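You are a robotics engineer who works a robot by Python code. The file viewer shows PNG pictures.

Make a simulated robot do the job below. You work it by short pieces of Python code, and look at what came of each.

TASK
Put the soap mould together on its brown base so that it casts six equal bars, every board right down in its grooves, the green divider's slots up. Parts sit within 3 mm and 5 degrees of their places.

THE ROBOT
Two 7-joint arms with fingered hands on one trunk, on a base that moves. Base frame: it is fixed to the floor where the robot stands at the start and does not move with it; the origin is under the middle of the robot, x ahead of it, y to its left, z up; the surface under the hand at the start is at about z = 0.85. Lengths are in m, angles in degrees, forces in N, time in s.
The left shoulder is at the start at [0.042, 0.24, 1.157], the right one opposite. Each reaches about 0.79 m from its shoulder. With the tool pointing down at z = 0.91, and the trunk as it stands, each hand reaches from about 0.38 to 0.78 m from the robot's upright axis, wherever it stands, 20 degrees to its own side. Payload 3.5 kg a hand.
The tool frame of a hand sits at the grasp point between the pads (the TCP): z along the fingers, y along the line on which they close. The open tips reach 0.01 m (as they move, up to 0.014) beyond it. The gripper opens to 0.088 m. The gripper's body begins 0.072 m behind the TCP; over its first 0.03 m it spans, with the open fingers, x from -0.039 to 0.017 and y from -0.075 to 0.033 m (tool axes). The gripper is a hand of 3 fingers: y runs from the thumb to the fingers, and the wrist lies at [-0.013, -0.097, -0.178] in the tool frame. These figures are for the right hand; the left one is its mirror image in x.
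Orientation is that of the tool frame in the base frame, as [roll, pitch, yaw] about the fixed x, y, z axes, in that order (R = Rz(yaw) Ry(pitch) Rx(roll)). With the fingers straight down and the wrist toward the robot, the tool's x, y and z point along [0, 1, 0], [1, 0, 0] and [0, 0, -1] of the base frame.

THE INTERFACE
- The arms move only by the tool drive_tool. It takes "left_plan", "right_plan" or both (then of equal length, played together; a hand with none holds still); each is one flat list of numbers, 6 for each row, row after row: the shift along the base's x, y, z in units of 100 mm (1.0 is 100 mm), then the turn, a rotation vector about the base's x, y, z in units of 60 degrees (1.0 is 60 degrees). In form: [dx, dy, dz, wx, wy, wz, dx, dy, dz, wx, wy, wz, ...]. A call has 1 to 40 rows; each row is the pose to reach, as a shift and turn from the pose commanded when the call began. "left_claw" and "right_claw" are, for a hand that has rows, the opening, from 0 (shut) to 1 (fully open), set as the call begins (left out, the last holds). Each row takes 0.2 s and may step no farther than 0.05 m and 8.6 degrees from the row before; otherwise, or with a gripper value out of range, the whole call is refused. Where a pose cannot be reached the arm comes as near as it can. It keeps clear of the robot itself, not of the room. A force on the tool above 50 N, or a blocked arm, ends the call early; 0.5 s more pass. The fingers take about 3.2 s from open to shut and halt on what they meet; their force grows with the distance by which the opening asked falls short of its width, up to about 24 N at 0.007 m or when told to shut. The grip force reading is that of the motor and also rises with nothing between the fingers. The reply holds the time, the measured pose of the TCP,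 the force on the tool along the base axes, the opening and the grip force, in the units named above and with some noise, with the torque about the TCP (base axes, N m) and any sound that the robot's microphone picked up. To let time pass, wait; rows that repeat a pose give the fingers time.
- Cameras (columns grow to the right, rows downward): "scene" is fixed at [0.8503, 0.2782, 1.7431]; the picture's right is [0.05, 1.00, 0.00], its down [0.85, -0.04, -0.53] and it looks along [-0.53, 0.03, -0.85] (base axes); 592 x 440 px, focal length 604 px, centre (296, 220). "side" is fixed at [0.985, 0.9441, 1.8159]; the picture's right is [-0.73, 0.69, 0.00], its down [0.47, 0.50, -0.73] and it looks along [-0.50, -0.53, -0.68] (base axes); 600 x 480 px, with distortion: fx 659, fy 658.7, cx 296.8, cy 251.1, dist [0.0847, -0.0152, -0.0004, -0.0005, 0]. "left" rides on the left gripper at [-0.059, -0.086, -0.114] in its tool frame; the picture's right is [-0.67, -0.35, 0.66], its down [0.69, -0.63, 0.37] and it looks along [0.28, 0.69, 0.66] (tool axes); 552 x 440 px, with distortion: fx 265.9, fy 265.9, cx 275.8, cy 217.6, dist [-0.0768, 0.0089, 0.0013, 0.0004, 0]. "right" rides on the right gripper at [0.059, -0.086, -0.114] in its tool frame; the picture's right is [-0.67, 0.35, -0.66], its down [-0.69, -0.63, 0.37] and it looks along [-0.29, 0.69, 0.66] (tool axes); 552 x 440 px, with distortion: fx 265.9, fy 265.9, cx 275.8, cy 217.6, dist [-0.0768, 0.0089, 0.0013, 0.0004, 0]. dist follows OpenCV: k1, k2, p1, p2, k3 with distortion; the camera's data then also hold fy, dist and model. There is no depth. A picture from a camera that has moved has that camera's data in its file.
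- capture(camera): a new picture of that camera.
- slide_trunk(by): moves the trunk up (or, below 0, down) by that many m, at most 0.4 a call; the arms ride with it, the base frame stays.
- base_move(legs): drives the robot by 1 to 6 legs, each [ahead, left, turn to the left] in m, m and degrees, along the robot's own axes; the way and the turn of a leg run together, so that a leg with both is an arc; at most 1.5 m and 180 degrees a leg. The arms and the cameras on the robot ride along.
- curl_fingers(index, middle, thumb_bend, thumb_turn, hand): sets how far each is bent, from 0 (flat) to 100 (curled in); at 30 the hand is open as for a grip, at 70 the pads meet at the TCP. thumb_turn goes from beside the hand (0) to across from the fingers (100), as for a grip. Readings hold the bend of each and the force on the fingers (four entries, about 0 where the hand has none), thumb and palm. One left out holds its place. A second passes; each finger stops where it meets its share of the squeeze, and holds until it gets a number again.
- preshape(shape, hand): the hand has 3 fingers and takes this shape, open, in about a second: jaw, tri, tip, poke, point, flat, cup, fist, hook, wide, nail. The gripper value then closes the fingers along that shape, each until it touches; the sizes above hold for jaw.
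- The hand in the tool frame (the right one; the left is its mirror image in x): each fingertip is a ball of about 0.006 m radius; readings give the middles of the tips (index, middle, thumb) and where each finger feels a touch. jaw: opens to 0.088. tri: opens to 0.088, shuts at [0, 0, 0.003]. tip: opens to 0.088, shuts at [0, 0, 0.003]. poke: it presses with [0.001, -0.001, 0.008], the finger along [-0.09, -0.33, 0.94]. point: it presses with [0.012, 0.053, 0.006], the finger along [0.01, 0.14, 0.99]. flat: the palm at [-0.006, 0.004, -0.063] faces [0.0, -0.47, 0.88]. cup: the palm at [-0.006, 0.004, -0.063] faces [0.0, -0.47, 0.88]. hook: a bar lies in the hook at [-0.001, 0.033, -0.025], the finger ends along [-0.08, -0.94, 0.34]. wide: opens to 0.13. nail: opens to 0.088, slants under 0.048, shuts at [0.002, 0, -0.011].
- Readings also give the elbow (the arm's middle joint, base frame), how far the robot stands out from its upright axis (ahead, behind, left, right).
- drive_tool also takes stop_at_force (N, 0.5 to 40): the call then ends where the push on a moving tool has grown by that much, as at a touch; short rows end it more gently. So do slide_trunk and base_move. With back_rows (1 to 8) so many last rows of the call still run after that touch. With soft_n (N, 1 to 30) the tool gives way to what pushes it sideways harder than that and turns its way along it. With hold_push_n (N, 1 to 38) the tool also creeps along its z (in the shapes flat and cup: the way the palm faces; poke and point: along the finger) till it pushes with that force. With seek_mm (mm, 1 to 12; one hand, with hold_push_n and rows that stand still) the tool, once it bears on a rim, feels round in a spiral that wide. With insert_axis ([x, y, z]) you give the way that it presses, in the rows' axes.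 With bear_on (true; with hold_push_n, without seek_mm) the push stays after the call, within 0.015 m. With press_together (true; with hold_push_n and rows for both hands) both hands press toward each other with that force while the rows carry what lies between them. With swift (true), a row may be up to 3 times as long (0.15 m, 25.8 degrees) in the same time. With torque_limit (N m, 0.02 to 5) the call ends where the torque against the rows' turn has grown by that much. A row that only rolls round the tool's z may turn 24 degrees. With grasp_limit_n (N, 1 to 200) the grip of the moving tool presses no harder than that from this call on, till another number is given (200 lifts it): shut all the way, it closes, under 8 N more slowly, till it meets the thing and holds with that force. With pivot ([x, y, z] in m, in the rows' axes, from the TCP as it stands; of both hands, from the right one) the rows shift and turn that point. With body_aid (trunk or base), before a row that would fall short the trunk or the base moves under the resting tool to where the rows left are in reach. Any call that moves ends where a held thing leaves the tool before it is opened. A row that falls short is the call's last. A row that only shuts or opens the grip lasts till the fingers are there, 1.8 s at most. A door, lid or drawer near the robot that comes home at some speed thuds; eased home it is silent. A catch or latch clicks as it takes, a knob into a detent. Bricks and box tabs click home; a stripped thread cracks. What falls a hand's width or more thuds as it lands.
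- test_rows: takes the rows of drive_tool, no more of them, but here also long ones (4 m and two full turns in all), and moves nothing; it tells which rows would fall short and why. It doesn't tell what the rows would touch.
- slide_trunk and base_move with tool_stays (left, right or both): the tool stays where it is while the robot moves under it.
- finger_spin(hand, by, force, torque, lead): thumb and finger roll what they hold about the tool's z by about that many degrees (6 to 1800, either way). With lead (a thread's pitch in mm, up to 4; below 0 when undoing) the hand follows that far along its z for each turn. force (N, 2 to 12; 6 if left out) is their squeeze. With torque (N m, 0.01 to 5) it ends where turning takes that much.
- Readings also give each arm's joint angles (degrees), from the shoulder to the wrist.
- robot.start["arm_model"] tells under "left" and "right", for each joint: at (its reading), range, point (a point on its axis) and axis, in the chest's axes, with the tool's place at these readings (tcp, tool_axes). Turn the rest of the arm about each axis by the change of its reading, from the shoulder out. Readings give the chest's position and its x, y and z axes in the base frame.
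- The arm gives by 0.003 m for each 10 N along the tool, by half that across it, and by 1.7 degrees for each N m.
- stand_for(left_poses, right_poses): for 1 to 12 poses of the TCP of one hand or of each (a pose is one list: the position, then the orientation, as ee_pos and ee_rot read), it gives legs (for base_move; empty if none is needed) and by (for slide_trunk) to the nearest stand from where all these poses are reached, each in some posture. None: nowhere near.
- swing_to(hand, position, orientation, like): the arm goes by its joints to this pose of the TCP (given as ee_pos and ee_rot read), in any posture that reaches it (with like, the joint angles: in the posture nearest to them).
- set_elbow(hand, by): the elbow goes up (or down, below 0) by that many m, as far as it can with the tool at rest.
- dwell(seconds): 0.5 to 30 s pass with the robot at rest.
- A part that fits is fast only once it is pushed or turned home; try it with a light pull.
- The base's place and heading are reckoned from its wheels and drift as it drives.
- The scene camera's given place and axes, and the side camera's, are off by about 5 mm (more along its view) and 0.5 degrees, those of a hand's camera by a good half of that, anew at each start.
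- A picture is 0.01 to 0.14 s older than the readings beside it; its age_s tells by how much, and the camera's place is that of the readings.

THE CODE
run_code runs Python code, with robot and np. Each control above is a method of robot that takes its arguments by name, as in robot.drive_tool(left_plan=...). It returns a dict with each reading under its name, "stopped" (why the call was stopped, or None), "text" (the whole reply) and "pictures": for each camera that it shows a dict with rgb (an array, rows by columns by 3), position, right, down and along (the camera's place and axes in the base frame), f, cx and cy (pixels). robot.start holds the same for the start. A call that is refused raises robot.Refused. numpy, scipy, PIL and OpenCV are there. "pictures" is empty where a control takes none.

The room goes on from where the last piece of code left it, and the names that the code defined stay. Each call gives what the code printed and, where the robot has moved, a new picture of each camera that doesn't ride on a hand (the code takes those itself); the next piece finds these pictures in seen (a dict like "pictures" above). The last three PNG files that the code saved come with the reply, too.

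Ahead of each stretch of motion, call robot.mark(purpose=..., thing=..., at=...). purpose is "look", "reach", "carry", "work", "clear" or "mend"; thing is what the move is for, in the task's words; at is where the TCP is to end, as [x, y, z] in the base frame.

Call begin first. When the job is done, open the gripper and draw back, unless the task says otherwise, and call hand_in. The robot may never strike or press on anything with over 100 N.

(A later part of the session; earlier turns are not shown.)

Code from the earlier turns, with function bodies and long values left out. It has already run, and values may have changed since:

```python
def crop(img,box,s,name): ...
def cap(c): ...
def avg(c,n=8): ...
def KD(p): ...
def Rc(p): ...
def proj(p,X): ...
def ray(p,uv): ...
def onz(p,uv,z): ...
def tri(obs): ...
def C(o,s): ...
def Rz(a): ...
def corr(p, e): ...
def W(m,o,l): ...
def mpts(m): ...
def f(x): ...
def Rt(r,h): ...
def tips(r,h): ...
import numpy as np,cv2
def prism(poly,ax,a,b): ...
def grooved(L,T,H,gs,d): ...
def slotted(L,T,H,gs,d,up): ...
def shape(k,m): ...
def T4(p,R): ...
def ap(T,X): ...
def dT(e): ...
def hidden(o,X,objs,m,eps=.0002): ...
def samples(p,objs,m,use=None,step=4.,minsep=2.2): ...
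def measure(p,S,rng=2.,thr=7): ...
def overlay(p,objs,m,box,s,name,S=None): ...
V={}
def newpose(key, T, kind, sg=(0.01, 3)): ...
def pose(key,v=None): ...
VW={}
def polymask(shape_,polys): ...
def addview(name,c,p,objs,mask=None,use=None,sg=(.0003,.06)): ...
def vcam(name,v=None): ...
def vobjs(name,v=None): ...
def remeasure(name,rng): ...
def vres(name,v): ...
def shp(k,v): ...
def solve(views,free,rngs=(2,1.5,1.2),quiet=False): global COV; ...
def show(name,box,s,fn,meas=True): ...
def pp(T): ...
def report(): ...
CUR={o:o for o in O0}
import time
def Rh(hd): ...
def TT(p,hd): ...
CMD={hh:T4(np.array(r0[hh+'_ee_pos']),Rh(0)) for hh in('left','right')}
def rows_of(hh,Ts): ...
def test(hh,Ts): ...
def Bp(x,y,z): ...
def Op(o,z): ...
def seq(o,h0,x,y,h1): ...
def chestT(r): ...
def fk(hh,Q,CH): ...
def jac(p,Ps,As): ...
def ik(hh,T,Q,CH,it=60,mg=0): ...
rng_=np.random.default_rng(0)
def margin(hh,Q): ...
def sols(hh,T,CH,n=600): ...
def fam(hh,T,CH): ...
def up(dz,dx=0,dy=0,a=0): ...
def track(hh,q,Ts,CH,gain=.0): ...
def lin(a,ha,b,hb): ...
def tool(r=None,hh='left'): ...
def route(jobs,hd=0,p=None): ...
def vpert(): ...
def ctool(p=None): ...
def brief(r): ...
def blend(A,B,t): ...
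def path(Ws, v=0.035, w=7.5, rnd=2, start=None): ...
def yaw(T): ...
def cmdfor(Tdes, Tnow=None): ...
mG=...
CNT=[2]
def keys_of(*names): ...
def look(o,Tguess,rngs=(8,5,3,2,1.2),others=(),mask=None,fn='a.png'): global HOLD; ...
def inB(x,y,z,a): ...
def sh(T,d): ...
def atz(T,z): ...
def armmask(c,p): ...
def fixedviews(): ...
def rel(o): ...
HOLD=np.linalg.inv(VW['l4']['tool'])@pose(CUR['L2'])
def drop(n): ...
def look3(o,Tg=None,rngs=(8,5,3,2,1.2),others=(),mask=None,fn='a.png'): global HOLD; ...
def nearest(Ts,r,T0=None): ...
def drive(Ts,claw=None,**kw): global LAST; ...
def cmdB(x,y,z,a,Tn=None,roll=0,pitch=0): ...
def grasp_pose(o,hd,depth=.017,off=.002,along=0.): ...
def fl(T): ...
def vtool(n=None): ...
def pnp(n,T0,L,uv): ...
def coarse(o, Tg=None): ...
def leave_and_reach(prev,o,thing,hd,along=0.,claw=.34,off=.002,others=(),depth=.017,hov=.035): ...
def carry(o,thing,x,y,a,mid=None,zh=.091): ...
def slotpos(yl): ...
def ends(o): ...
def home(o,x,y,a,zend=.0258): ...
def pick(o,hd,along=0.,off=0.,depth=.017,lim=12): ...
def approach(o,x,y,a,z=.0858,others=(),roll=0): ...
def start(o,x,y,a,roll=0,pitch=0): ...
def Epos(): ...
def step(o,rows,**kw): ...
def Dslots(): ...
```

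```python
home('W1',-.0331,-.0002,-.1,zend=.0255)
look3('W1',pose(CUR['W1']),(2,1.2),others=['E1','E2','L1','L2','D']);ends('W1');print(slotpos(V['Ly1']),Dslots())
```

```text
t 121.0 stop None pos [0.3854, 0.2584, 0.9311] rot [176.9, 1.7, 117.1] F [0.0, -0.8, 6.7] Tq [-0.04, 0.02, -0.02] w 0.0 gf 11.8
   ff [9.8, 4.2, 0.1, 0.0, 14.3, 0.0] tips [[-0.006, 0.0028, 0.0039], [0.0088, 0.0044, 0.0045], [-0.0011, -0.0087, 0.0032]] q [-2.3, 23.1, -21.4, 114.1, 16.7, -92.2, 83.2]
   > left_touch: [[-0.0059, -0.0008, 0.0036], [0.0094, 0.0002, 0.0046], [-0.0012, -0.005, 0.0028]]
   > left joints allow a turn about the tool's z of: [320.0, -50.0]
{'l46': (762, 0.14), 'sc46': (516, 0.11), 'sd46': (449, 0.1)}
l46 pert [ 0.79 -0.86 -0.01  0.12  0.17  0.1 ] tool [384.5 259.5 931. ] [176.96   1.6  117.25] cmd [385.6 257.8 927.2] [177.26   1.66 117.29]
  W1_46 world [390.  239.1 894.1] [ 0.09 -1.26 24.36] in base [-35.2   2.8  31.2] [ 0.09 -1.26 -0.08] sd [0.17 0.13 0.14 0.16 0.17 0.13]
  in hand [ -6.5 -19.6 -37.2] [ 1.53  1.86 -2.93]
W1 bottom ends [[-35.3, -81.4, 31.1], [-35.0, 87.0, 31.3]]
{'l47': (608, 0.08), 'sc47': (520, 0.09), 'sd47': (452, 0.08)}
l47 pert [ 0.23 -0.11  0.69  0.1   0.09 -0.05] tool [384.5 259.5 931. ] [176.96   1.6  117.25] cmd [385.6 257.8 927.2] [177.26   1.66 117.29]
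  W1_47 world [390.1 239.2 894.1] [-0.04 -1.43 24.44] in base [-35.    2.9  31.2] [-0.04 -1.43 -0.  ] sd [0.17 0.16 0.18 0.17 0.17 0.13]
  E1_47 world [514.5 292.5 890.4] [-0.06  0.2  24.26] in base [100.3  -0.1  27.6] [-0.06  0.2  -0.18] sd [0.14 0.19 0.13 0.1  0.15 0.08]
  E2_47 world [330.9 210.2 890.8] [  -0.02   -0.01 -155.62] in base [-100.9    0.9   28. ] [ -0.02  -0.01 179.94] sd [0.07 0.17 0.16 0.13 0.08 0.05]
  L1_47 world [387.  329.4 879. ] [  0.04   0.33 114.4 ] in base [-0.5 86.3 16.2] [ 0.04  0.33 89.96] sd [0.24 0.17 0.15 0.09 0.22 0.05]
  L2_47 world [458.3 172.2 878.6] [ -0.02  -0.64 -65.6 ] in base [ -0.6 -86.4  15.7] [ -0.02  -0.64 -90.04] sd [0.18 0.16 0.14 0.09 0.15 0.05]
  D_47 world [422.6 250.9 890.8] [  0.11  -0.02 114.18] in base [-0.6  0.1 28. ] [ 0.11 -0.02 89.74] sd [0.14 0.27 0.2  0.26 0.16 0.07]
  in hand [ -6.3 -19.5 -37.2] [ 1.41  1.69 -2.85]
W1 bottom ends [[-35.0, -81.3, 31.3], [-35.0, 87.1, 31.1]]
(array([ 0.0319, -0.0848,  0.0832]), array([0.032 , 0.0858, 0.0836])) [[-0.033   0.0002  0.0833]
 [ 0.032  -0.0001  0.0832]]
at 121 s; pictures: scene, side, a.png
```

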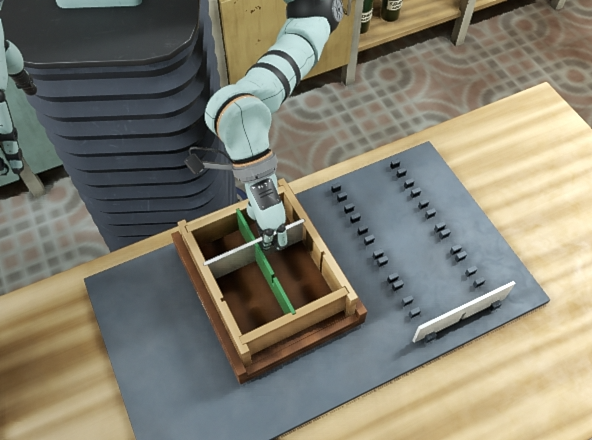

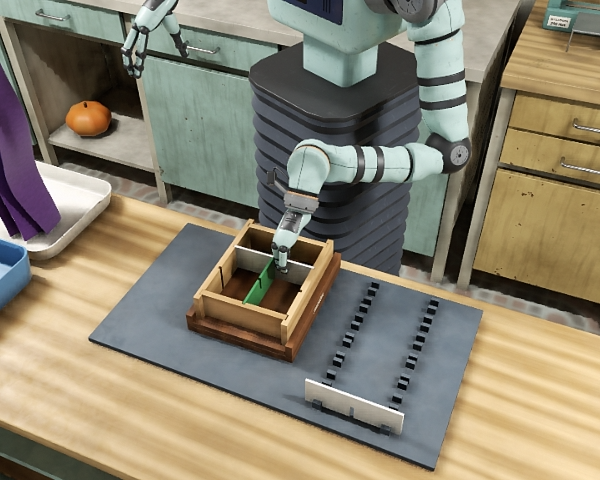

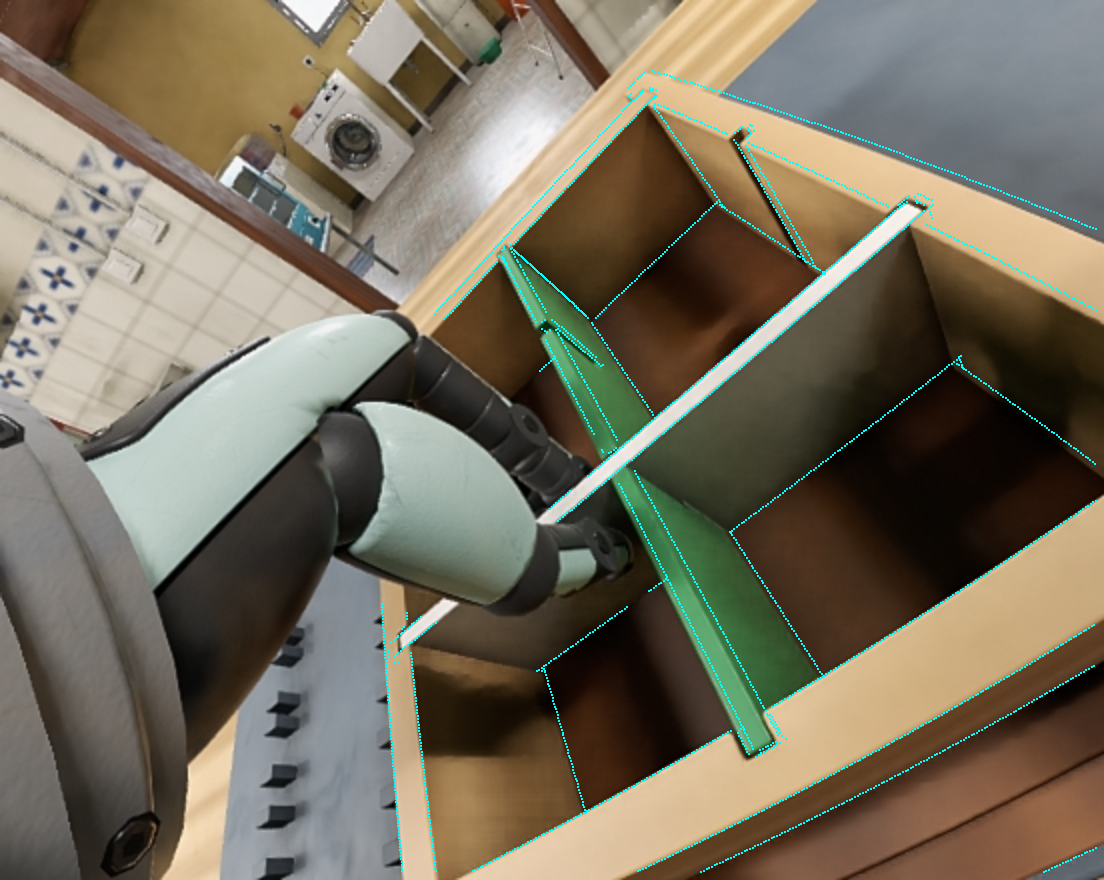

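```python
for k in(46,47):
    for a_ in('l','sc','sd'): drop(f'{a_}{k}')
CUR.update(VW['l45']['objs'])
def lookall(init={},mask=mG,fn='a.png',objs=None):
    time.sleep(1);CNT[0]+=1;n=f'l{CNT[0]}';p=avg('left',3);ks=[]
    for oo in objs or [o for o in CUR if o!='B' and CUR[o]!=o]:
        k=f'{oo}_{CNT[0]}';newpose(k,init.get(oo,pose(CUR[oo])),'free',(.002,1.));CUR[oo]=k;ks.append(k)
    addview(n,'left',p,CUR,mask,sg=(.001,.2));VW[n]['tool']=ctool(p);best=None
    for t in range(8):
        for i in range(6): V[f'{n}.{i}']=rng_.normal()*(.001 if i<3 else .1)*(t>0)
        solve([n],keys_of(n),(4,2.5,1.5),True);sc_=(VW[n]['S']['w']*(abs(vres(n,V))<.5)).sum()
        if best is None or sc_>best[0]: best=(sc_,{k:V[k] for k in keys_of(n)})
    V.update(best[1]);ns=fixedviews();solve([n]+ns,keys_of(n,*ks),(2,1.5,1.2))
    print('pert',np.array([V[f'{n}.{i}']*(1000 if i<3 else 1) for i in range(6)]).round(2))
    for k in ks: print(' ',k,'in base',pp(np.linalg.inv(pose(CUR['B']))@pose(k)),'sd',np.array([COV.get(f'{k}.{i}',0)*(1000 if i<3 else 1) for i in range(6)]).round(2))
    show(n,(0,0,552,440),2,fn,False)
lookall({'W1':inB(-.0331,0,.0278,0)});print(slotpos(V['Ly1']),Dslots())
```

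```text
{'l48': (920, 0.1), 'sc48': (542, 0.09), 'sd48': (465, 0.08)}
pert [ 1.01 -0.86 -0.11  0.1   0.12 -0.01]
  L1_48 in base [-0.5 86.3 15.7] [-0.1   0.28 89.99] sd [0.23 0.13 0.11 0.08 0.2  0.05]
  L2_48 in base [ -0.5 -85.7  15.6] [  0.02  -0.04 -90.02] sd [0.11 0.14 0.11 0.08 0.1  0.04]
  E1_48 in base [100.3  -0.4  27.6] [-0.06  0.21 -0.18] sd [0.14 0.15 0.12 0.09 0.15 0.07]
  E2_48 in base [-101.2    0.9   27.9] [ -0.06  -0.08 179.91] sd [0.07 0.15 0.15 0.13 0.08 0.04]
  W1_48 in base [-33.5   0.   27.9] [0.02 0.07 0.04] sd [0.11 0.12 0.11 0.09 0.14 0.07]
  D_48 in base [-0.4  0.1 27.8] [-0.1   0.09 89.64] sd [0.09 0.22 0.16 0.18 0.1  0.06]
(array([ 0.0319, -0.0848,  0.0831]), array([0.0319, 0.0858, 0.0832])) [[-0.033   0.0004  0.083 ]
 [ 0.032  -0.      0.0831]]
at 121 s; pictures: a.png
```

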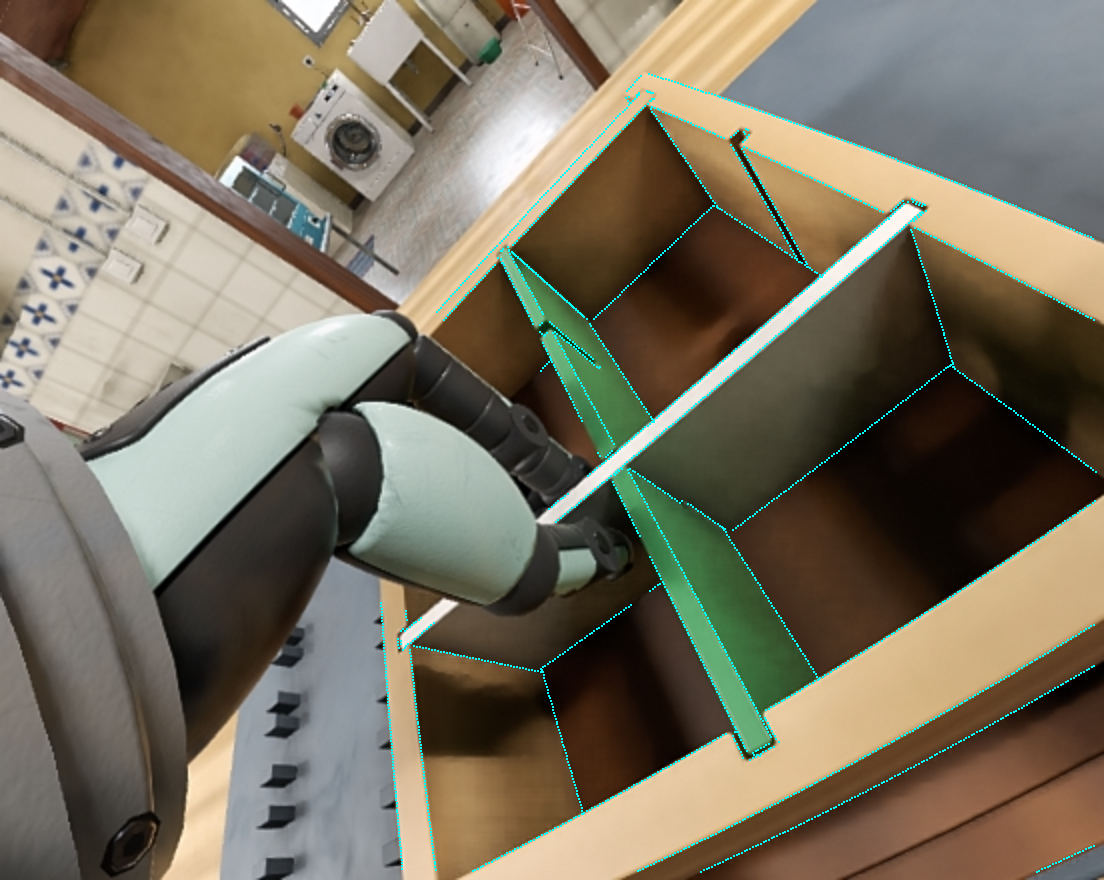

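```python
CMD['left']=sh(vtool(),[0,0,-.001])
leave_and_reach('white divider','W2','second white divider',yaw(pose('W2')),along=.02,claw=.30,off=0,others=['W1'])
assert np.linalg.norm(vtool()[:3,3]-CMD['left'][:3,3])<.006
pick('W2',yaw(pose('W2')),along=.02,off=.001,depth=.015)
```

```text
t 123.3 stop None pos [0.3851, 0.259, 0.9314] rot [177.0, 1.8, 117.1] F [0.4, 0.0, -1.0] Tq [-0.02, 0.01, 0.0] w 0.0255 gf 0.1
   ff [0.0, 0.1, 0.0, 0.0, 0.1, 0.1] tips [[-0.0053, 0.0192, 0.003], [0.0096, 0.0189, 0.0035], [0.0004, -0.0202, 0.0023]] q [-2.4, 23.1, -21.3, 114.2, 16.8, -92.3, 83.1]
   > left_mean force: [0.28, -0.2, 0.46]
   > left joints allow a turn about the tool's z of: [320.0, -50.0]
17 every row is in reach
left fingertips at the last pose, as now bent (base frame): [[0.511, 0.571, 0.931], [0.506, 0.584, 0.931], [0.473, 0.56, 0.931]]
t 127.1 stop None pos [0.4933, 0.5686, 0.9335] rot [-179.7, 0.2, 113.1] F [0.7, -0.4, -0.6] Tq [0.01, -0.01, -0.03] w 0.0255 gf 0.1
   ff [0.1, 0.1, 0.0, 0.0, 0.0, 0.0] tips [[-0.0053, 0.0192, 0.003], [0.0096, 0.0189, 0.0035], [0.0004, -0.0202, 0.0023]] q [18.7, 44.6, -0.4, 58.9, 52.5, -56.4, 24.6]
   > left joints allow a turn about the tool's z of: [40.0, -80.0]
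{'l49': (161, 0.14), 'sc49': (583, 0.12), 'sd49': (494, 0.08)}
l49 pert [-0.47  0.29 -0.76 -0.12  0.05 -0.01] tool [493.9 567.3 932.8] [-179.76   -0.02  113.03] cmd [491.9 568.4 936.2] [180.     0.   112.82]
  W1_49 world [392.7 238.6 890.7] [-0.06  0.2  24.5 ] in base [-32.9   1.2  27.9] [-0.06  0.2   0.06] sd [0.38 0.41 0.6  0.52 0.19 0.31]
t 128.5 stop None pos [0.4911, 0.57, 0.9027] rot [179.7, 0.1, 113.0] F [-0.4, 0.1, 0.9] Tq [0.0, -0.03, 0.01] w 0.0255 gf 0.2
   ff [0.1, 0.0, 0.1, 0.0, 0.1, 0.0] tips [[-0.0053, 0.0192, 0.003], [0.0096, 0.0189, 0.0035], [0.0004, -0.0202, 0.0023]] q [19.9, 42.6, -1.6, 52.2, 51.0, -49.3, 19.7]
   > left joints allow a turn about the tool's z of: [30.0, -70.0]
t 130.2 stop None pos [0.491, 0.5703, 0.9027] rot [179.7, 0.1, 113.0] F [0.9, -0.1, 0.1] Tq [0.01, -0.01, -0.04] w 0.0 gf 12.0
   ff [7.6, 4.4, 0.1, 0.0, 11.9, 0.1] tips [[-0.0045, 0.0059, 0.0044], [0.009, 0.0069, 0.0024], [0.0002, -0.006, 0.0025]] q [19.9, 42.6, -1.6, 52.2, 51.0, -49.3, 19.7]
   > left_mean force: [0.14, -0.06, 0.4]
   > left_touch: [[-0.0049, 0.0034, 0.0036], [0.0092, 0.0037, 0.0029], [-0.0006, -0.0023, 0.0031]]
   > left joints allow a turn about the tool's z of: [30.0, -70.0]
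coarse [0.001  0.0004 0.0003 0.0452 3.1565 0.4675] -3.7398805218479283 -2.226365513550021
{'l50': (212, 0.18), 'sc50': (575, 0.12), 'sd50': (483, 0.09)}
l50 pert [-0.13 -0.47  0.21  0.02  0.04 -0.03] tool [491.7 570.  903.9] [179.74  -0.16 113.03] cmd [492.9 568.7 903.2] [180.     0.   112.82]
  W2_50 world [499.2 550.  863.1] [ 0.15  3.11 23.3 ] in base [192.9 240.7   0.3] [ 0.15  3.11 -1.14] sd [0.13 0.14 0.25 0.11 0.09 0.07]
  in hand [ -1.1 -21.5 -40.7] [-0.01  3.36  0.26]
at 130 s; pictures: scene, side, a.png, b.png
```

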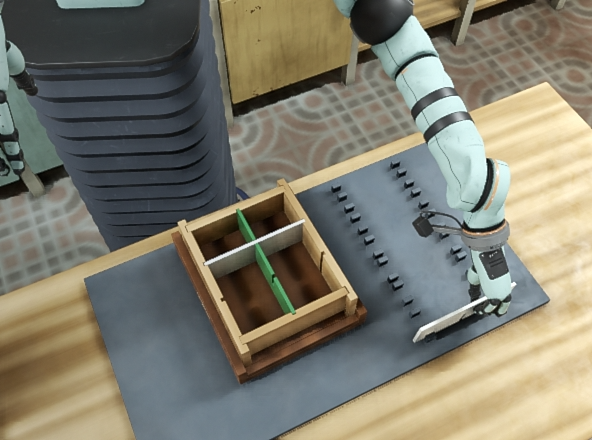

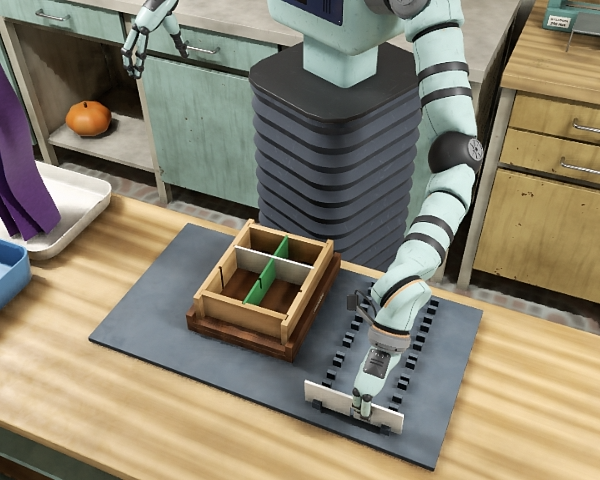

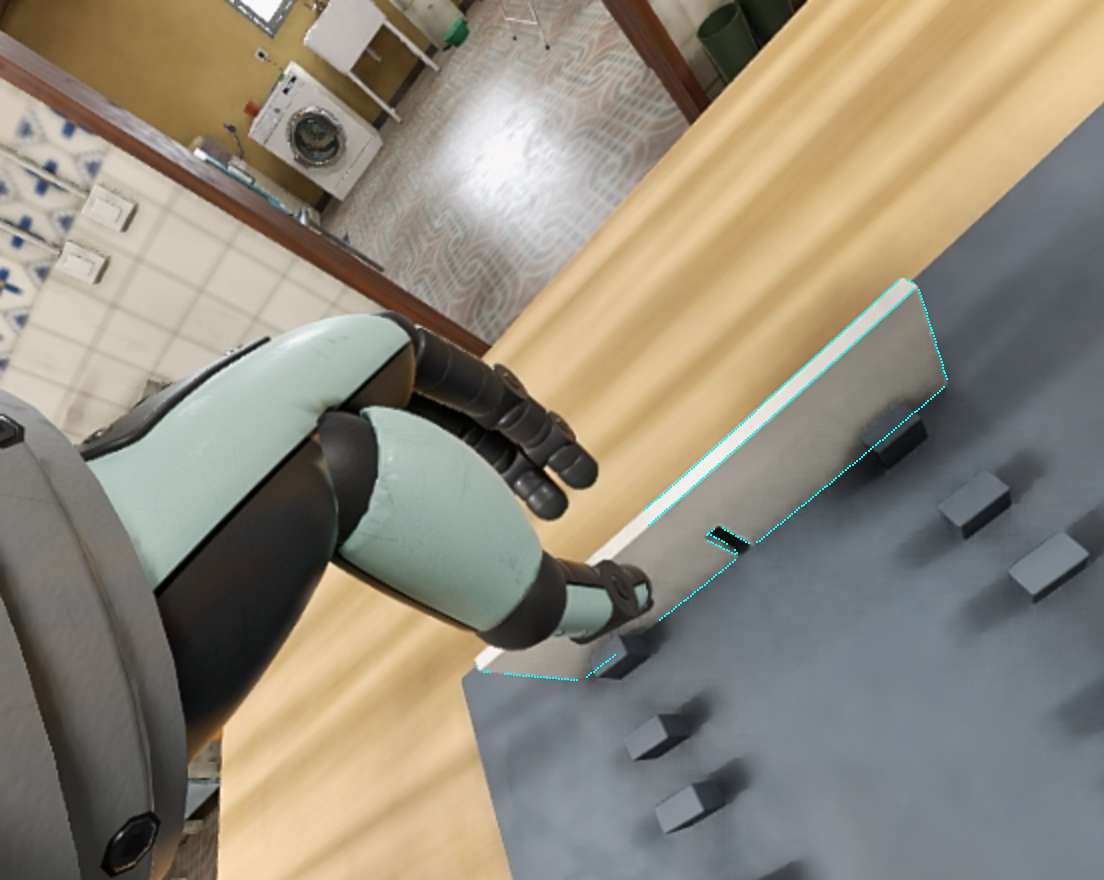

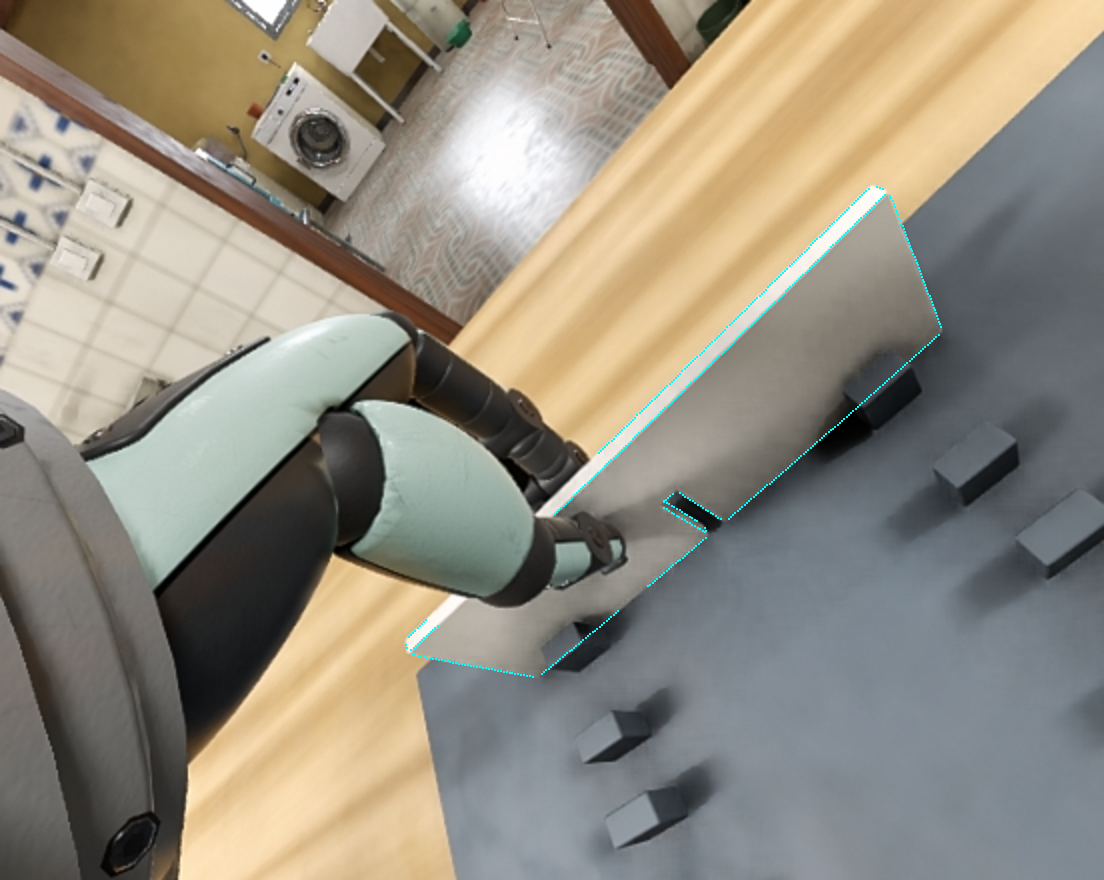

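```python
HOLD=HOLD@T4([0,.02,.04],np.eye(3))@dT(np.array([0,0,0,1.4,0,0]))@T4([0,-.02,-.04],np.eye(3))
carry('W2','second white divider',.0319,.0003,0,zh=.093);ends('W2')
```

```text
[442.1 283.6 996.6] [176.63   1.38 114.18]
19 every row is in reach
left fingertips at the last pose, as now bent (base frame): [[0.45, 0.281, 0.993], [0.445, 0.294, 0.994], [0.437, 0.281, 0.993]]
t 134.4 stop None pos [0.4402, 0.2837, 0.9977] rot [177.0, 1.6, 113.9] F [0.0, -0.3, -0.5] Tq [0.0, 0.03, -0.01] w 0.0 gf 12.4
   ff [7.9, 4.3, 0.0, 0.0, 12.2, 0.0] tips [[-0.0061, 0.0055, 0.0032], [0.009, 0.0069, 0.0024], [0.0002, -0.006, 0.0025]] q [8.4, 26.9, -14.8, 113.6, 32.0, -100.8, 78.8]
   > left_touch: [[-0.0057, 0.0027, 0.0037], [0.0095, 0.0027, 0.0029], [0.0006, -0.0029, 0.002]]
   > left joints allow a turn about the tool's z of: [300.0, -70.0]
coarse [-0.0008  0.0003  0.0001 -1.2814 -0.9664 -0.8895] -4.276098018596087 -4.202886891743711
{'l51': (800, 0.17), 'sc51': (483, 0.12), 'sd51': (375, 0.09)}
l51 pert [ 0.96 -0.85 -0.15 -0.21 -0.16  0.13] tool [442.4 282.8 996.3] [176.79   1.52 113.98] cmd [442.1 283.6 996.6] [176.63   1.38 114.18]
  W2_51 world [451.7 262.6 956. ] [-0.91 -0.28 23.69] in base [30.8 -1.3 93.2] [-0.91 -0.28 -0.75] sd [0.05 0.05 0.07 0.07 0.07 0.05]
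  in hand [ -1.9 -21.2 -40.7] [ 0.59  2.94 -0.3 ]
W2 bottom ends [[29.7, -85.5, 94.5], [31.9, 82.9, 91.9]]
at 134 s; pictures: scene, side, a.png
```

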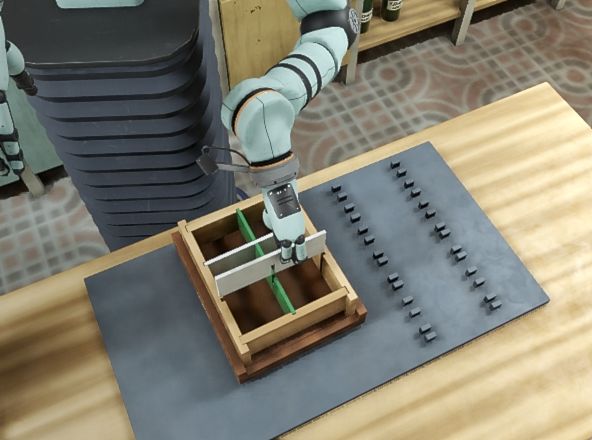

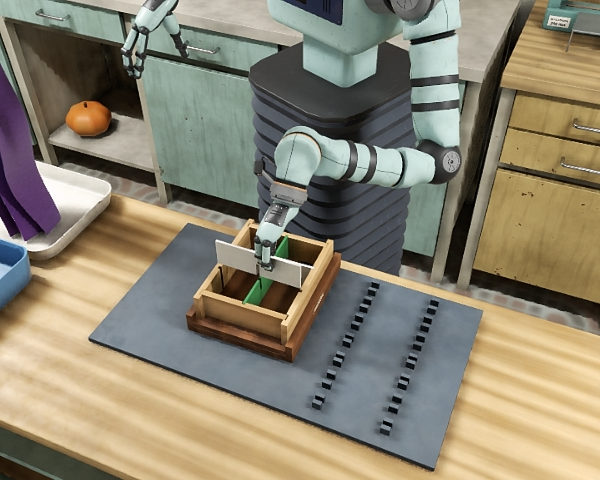

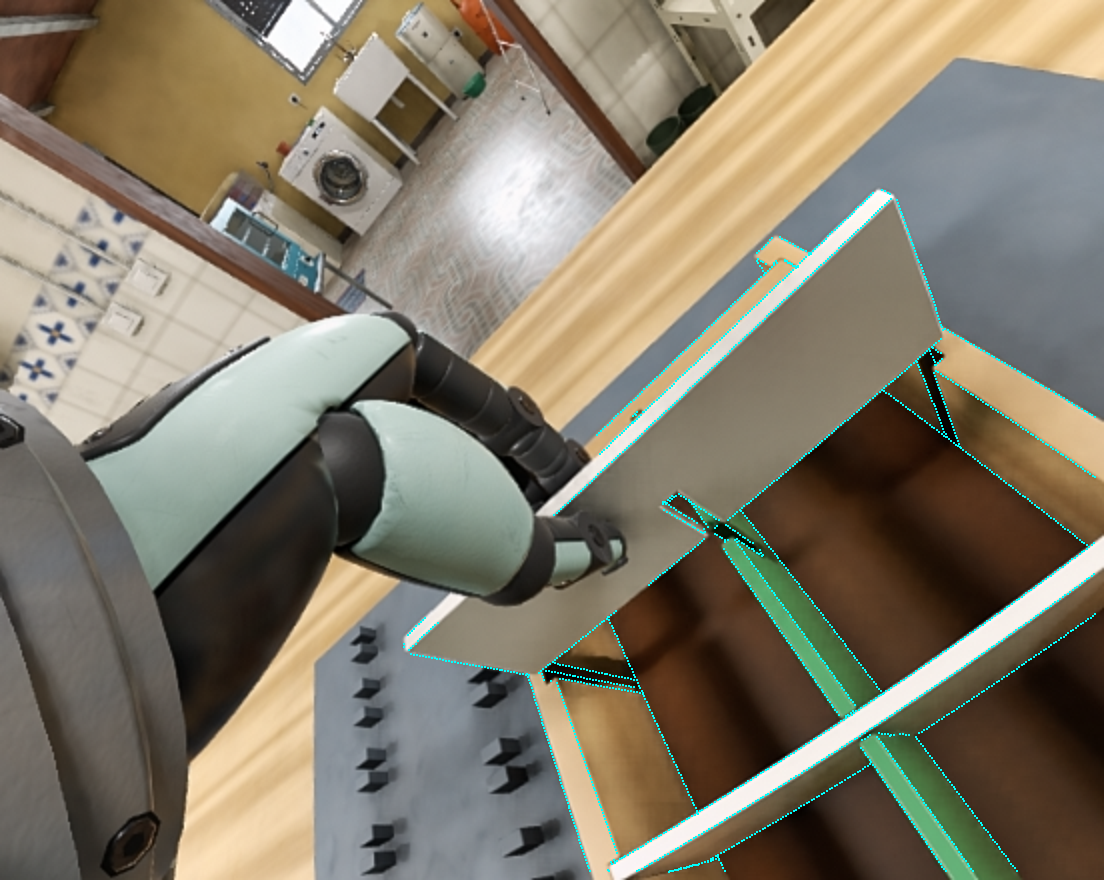

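```python
approach('W2',.0319,.0002,0,z=.0863,roll=.6,others=['L1','L2','D','W1']);print(slotpos(V['Ly1']),Dslots())
```

```text
t 135.6 stop None pos [0.4416, 0.2841, 0.9908] rot [176.7, 0.0, 114.3] F [-0.5, -0.2, 0.0] Tq [0.0, -0.01, 0.03] w 0.0 gf 11.9
   ff [8.0, 4.1, 0.0, 0.0, 12.0, 0.0] tips [[-0.0036, 0.0062, 0.0029], [0.0095, 0.0059, 0.0034], [0.0002, -0.006, 0.0025]] q [8.8, 26.6, -15.6, 112.3, 30.5, -101.1, 79.0]
   > left_touch: [[-0.0042, 0.0034, 0.0037], [0.0093, 0.0015, 0.0032], [0.0003, -0.0019, 0.0024]]
   > left joints allow a turn about the tool's z of: [300.0, -70.0]
coarse [ 0.0007 -0.0002 -0.0008  1.2637 -0.6133  2.005 ] -4.393479219936374 -3.7865699972673195
{'l52': (774, 0.11), 'sc52': (483, 0.1), 'sd52': (375, 0.09)}
l52 pert [ 0.35  1.42 -0.29 -0.01  0.09  0.08] tool [444.5 284.7 991.5] [176.79  -0.07 114.58] cmd [442.8 284.4 990.2] [176.9   -0.14 114.94]
  W2_52 world [452.7 266.9 949.5] [ 1.53 -0.54 25.76] in base [33.4  2.2 86.6] [ 1.53 -0.54  1.32] sd [0.07 0.06 0.09 0.08 0.08 0.05]
  L1_52 world [386.6 329.5 878.5] [  0.02   0.09 114.47] in base [-0.9 86.6 15.6] [ 0.02  0.09 90.03] sd [0.21 0.14 0.12 0.1  0.19 0.06]
  L2_52 world [458.  172.8 878.5] [  0.01  -0.01 -65.59] in base [ -0.7 -85.6  15.6] [  0.01  -0.01 -90.03] sd [0.17 0.12 0.14 0.08 0.15 0.05]
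  D_52 world [422.4 251.3 890.7] [ -0.16   0.1  113.95] in base [-0.6  0.6 27.8] [-0.16  0.1  89.51] sd [0.08 0.26 0.26 0.24 0.09 0.06]
  W1_52 world [392.4 238.8 890.6] [ 0.13  0.16 24.47] in base [-33.    1.5  27.7] [0.13 0.16 0.03] sd [0.09 0.33 0.24 0.3  0.08 0.06]
  in hand [ -2.3 -19.6 -41.9] [1.52 2.68 1.18]
W2 bottom ends [[35.4, -81.9, 84.4], [31.5, 86.4, 88.9]]
(array([ 0.0318, -0.0848,  0.0831]), array([0.0316, 0.0858, 0.083 ])) [[-0.0332  0.0009  0.083 ]
 [ 0.0317  0.0004  0.0832]]
at 136 s; pictures: scene, side, a.png
```

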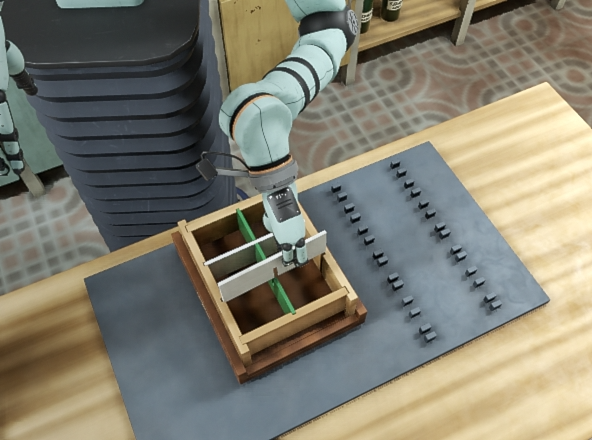

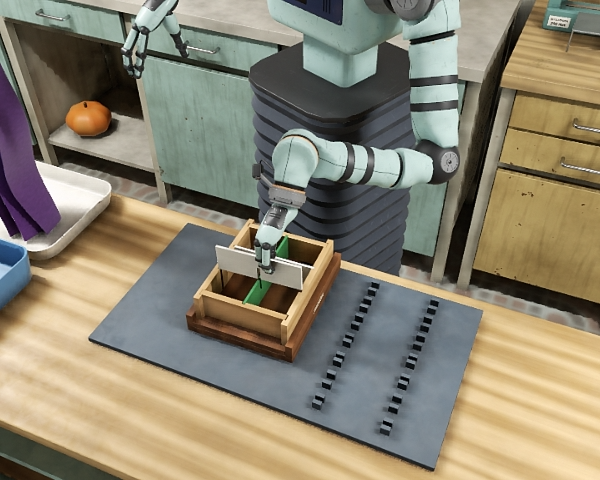

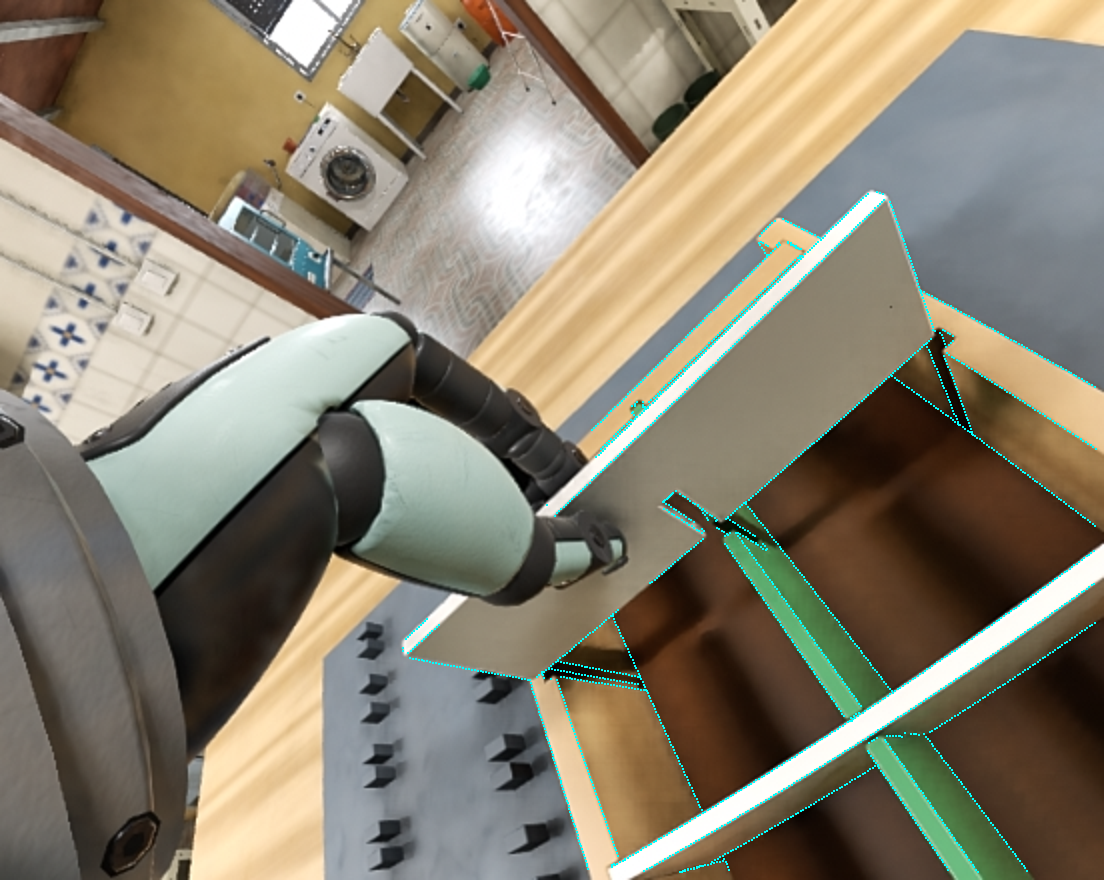

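```python
step('W2',[(32.3,1.2,86.2,.5,1.3,-.3),(31.9,.7,85.7,0.05,1.2,-.2)])
```

```text
t 136.2 stop None pos [0.4433, 0.2826, 0.9886] rot [177.1, 0.5, 113.5] F [-0.3, -0.6, -0.9] Tq [0.01, 0.0, 0.02] w 0.0 gf 11.8
   ff [8.0, 4.3, 0.0, 0.0, 12.1, 0.1] tips [[-0.0063, 0.0061, 0.0021], [0.0076, 0.0063, 0.0026], [-0.0014, -0.0061, 0.0033]] q [8.8, 27.0, -15.5, 112.2, 31.4, -100.2, 78.2]
   > left_touch: [[-0.0055, 0.0029, 0.0022], [0.0072, 0.0019, 0.0031], [-0.0009, -0.0022, 0.003]]
   > left joints allow a turn about the tool's z of: [300.0, -70.0]
coarse [ 0.0014 -0.0019  0.0006  0.5711 -0.6482  1.4901] -4.424216463153617 -2.2104311867504993
{'l53': (846, 0.13), 'sc53': (482, 0.09), 'sd53': (373, 0.09)}
l53 pert [ 0.27 -0.29 -0.32 -0.07  0.06 -0.07] tool [443.4 283.7 989.9] [177.1    0.28 113.46] cmd [442.6 282.9 989.2] [177.23   0.2  113.67]
  W2_53 world [453.4 264.6 948.7] [ 1.32 -0.79 26.06] in base [33.2 -0.2 85.9] [ 1.32 -0.79  1.62] sd [0.05 0.04 0.06 0.07 0.07 0.05]
  in hand [ -0.5 -21.3 -41.3] [1.72 2.1  2.6 ]
W2 bottom ends [[35.6, -84.3, 83.9], [30.8, 84.0, 87.8]]
at 136 s; pictures: scene, side, a.png
```

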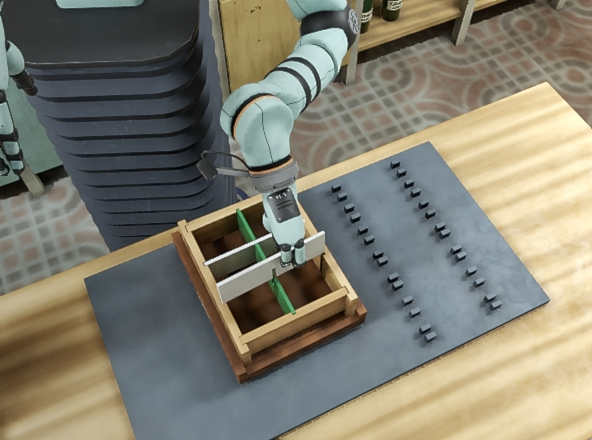

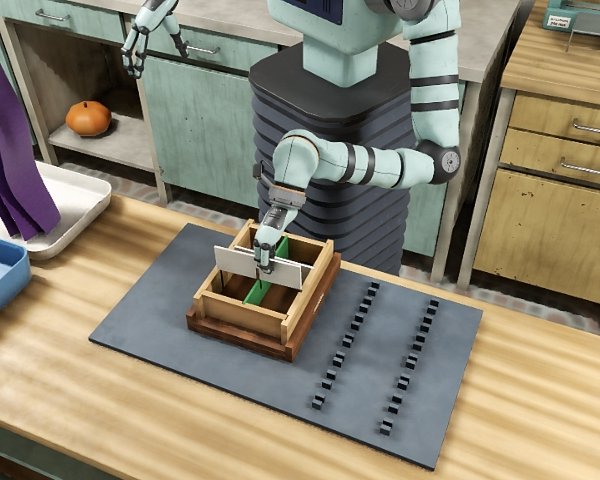

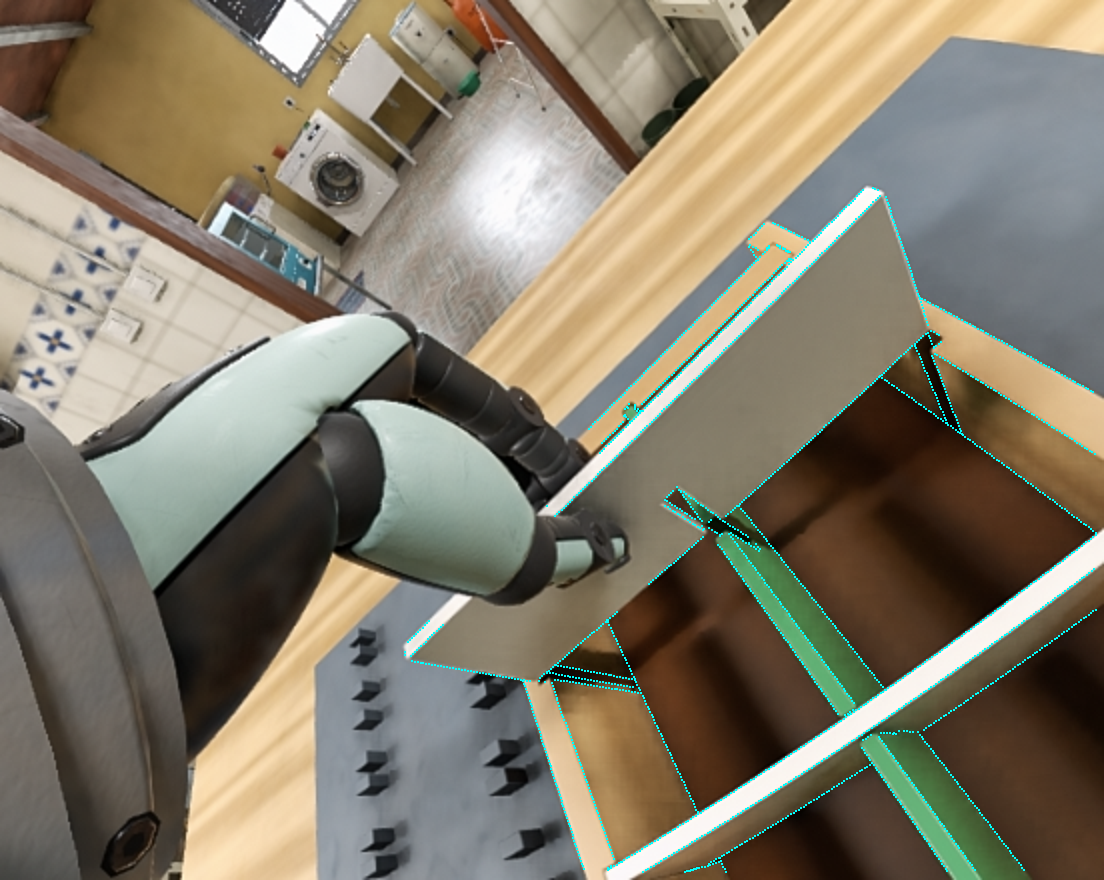

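```python
step('W2',[(33,.5,84.4,1.4,1.5,-.6),(32.4,.6,84.0,.8,1.5,-.4),(31.9,.6,83.7,.2,1.5,-.2),(31.7,.6,83.4,-.3,1.5,-.2)],stop_at_force=4)
```

```text
t 137.2 stop None pos [0.4416, 0.284, 0.9877] rot [177.7, 0.2, 111.8] F [0.0, 0.2, -0.3] Tq [0.05, 0.01, -0.02] w 0.0 gf 12.1
   ff [7.9, 4.2, 0.1, 0.0, 12.2, 0.0] tips [[-0.0063, 0.0061, 0.0021], [0.0076, 0.0063, 0.0026], [-0.0014, -0.0061, 0.0033]] q [8.7, 27.8, -15.6, 112.0, 32.7, -99.3, 76.5]
   > left_touch: [[-0.0055, 0.0028, 0.0028], [0.0086, 0.0022, 0.0032], [-0.0015, -0.0016, 0.0031]]
   > left joints allow a turn about the tool's z of: [300.0, -70.0]
coarse [ 0.0011  0.0003 -0.0011  0.2405 -0.0548  0.1896] -4.406450040128132 -4.318917327817166
{'l54': (851, 0.13), 'sc54': (473, 0.1), 'sd54': (374, 0.08)}
l54 pert [ 0.88  0.01  0.14  0.07  0.03 -0.02] tool [442.  284.1 988.5] [177.86   0.08 111.83] cmd [442.  283.4 986.8] [177.82   0.04 111.75]
  W2_54 world [451.2 264.4 946.6] [ 1.43 -0.11 24.11] in base [31.   0.5 83.8] [ 1.43 -0.11 -0.33] sd [0.05 0.04 0.06 0.07 0.07 0.05]
  in hand [ -0.4 -21.6 -41.9] [1.59 2.03 2.28]
W2 bottom ends [[30.6, -83.7, 81.7], [31.5, 84.7, 85.9]]
at 137 s; pictures: scene, side, a.png
```

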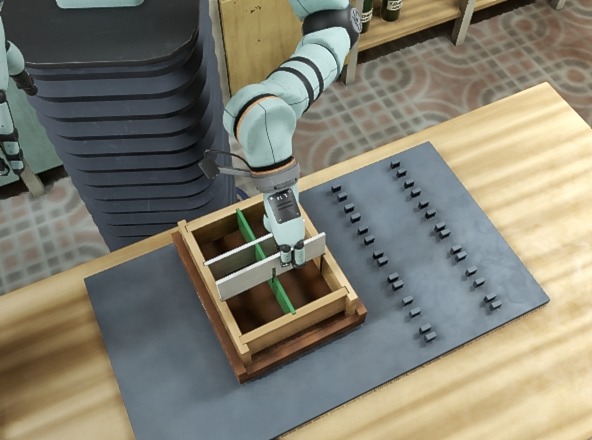

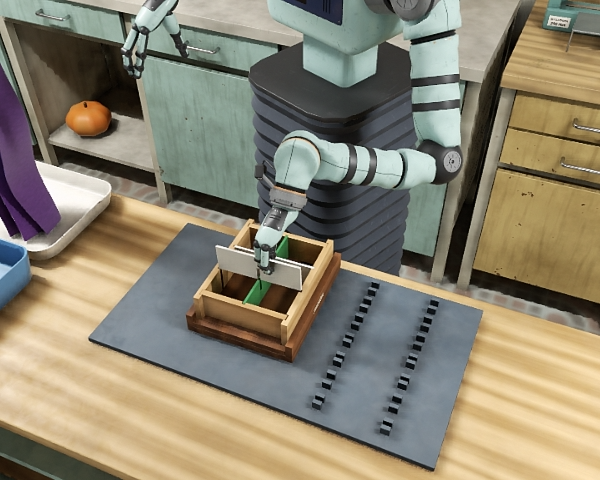

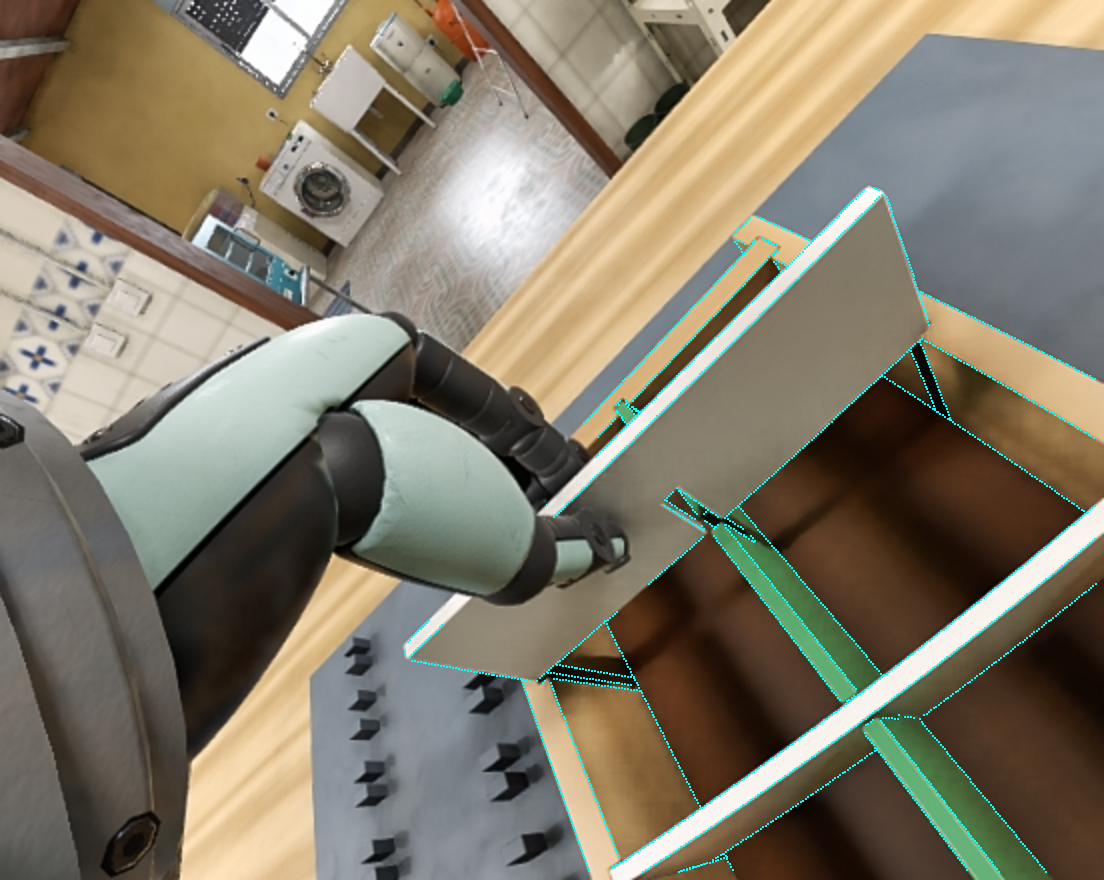

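```python
step('W2',[(31.2,.5,82.3,-.25,1.3,0),(31.3,.5,80.5,-.2,1.1,0),(31.3,.5,78.5,-.15,.9,0),(31.4,.4,75,-.1,.7,0),(31.4,.4,70,0,.5,0),(31.4,.4,65,0,.5,0),(31.4,.4,60,0,.5,0)],stop_at_force=4)
```

```text
t 139.0 stop None pos [0.4433, 0.284, 0.9629] rot [178.1, 1.1, 111.6] F [0.2, -0.5, -0.3] Tq [0.04, -0.01, -0.02] w 0.0 gf 11.7
   ff [8.1, 4.1, 0.0, 0.0, 12.2, 0.1] tips [[-0.0063, 0.0061, 0.0021], [0.0076, 0.0063, 0.0026], [-0.0014, -0.0061, 0.0033]] q [7.6, 28.2, -17.1, 108.6, 29.9, -92.6, 75.5]
   > left_touch: [[-0.0057, 0.0033, 0.0029], [0.0082, 0.0017, 0.0026], [-0.0007, -0.0022, 0.0034]]
   > left joints allow a turn about the tool's z of: [290.0, -80.0]
coarse [0.0001 0.0001 0.0007 0.5716 0.0183 0.727 ] -3.961006944930386 -3.72031484233613
{'l55': (852, 0.14), 'sc55': (460, 0.11), 'sd55': (369, 0.11)}
l55 pert [-0.03  0.64 -0.37 -0.08 -0.02  0.06] tool [444.  283.4 963.3] [178.1    1.19 111.68] cmd [442.  284.  962.7] [177.9    0.97 112.08]
  W2_55 world [452.2 263.8 922.6] [ 0.17  0.15 24.12] in base [31.8 -0.4 59.8] [ 0.17  0.15 -0.32] sd [0.06 0.06 0.06 0.07 0.08 0.05]
  in hand [ -1.  -20.3 -41.1] [1.43 2.   2.45]
W2 bottom ends [[31.3, -84.6, 59.5], [32.2, 83.8, 60.0]]
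at 139 s; pictures: scene, side, a.png
```

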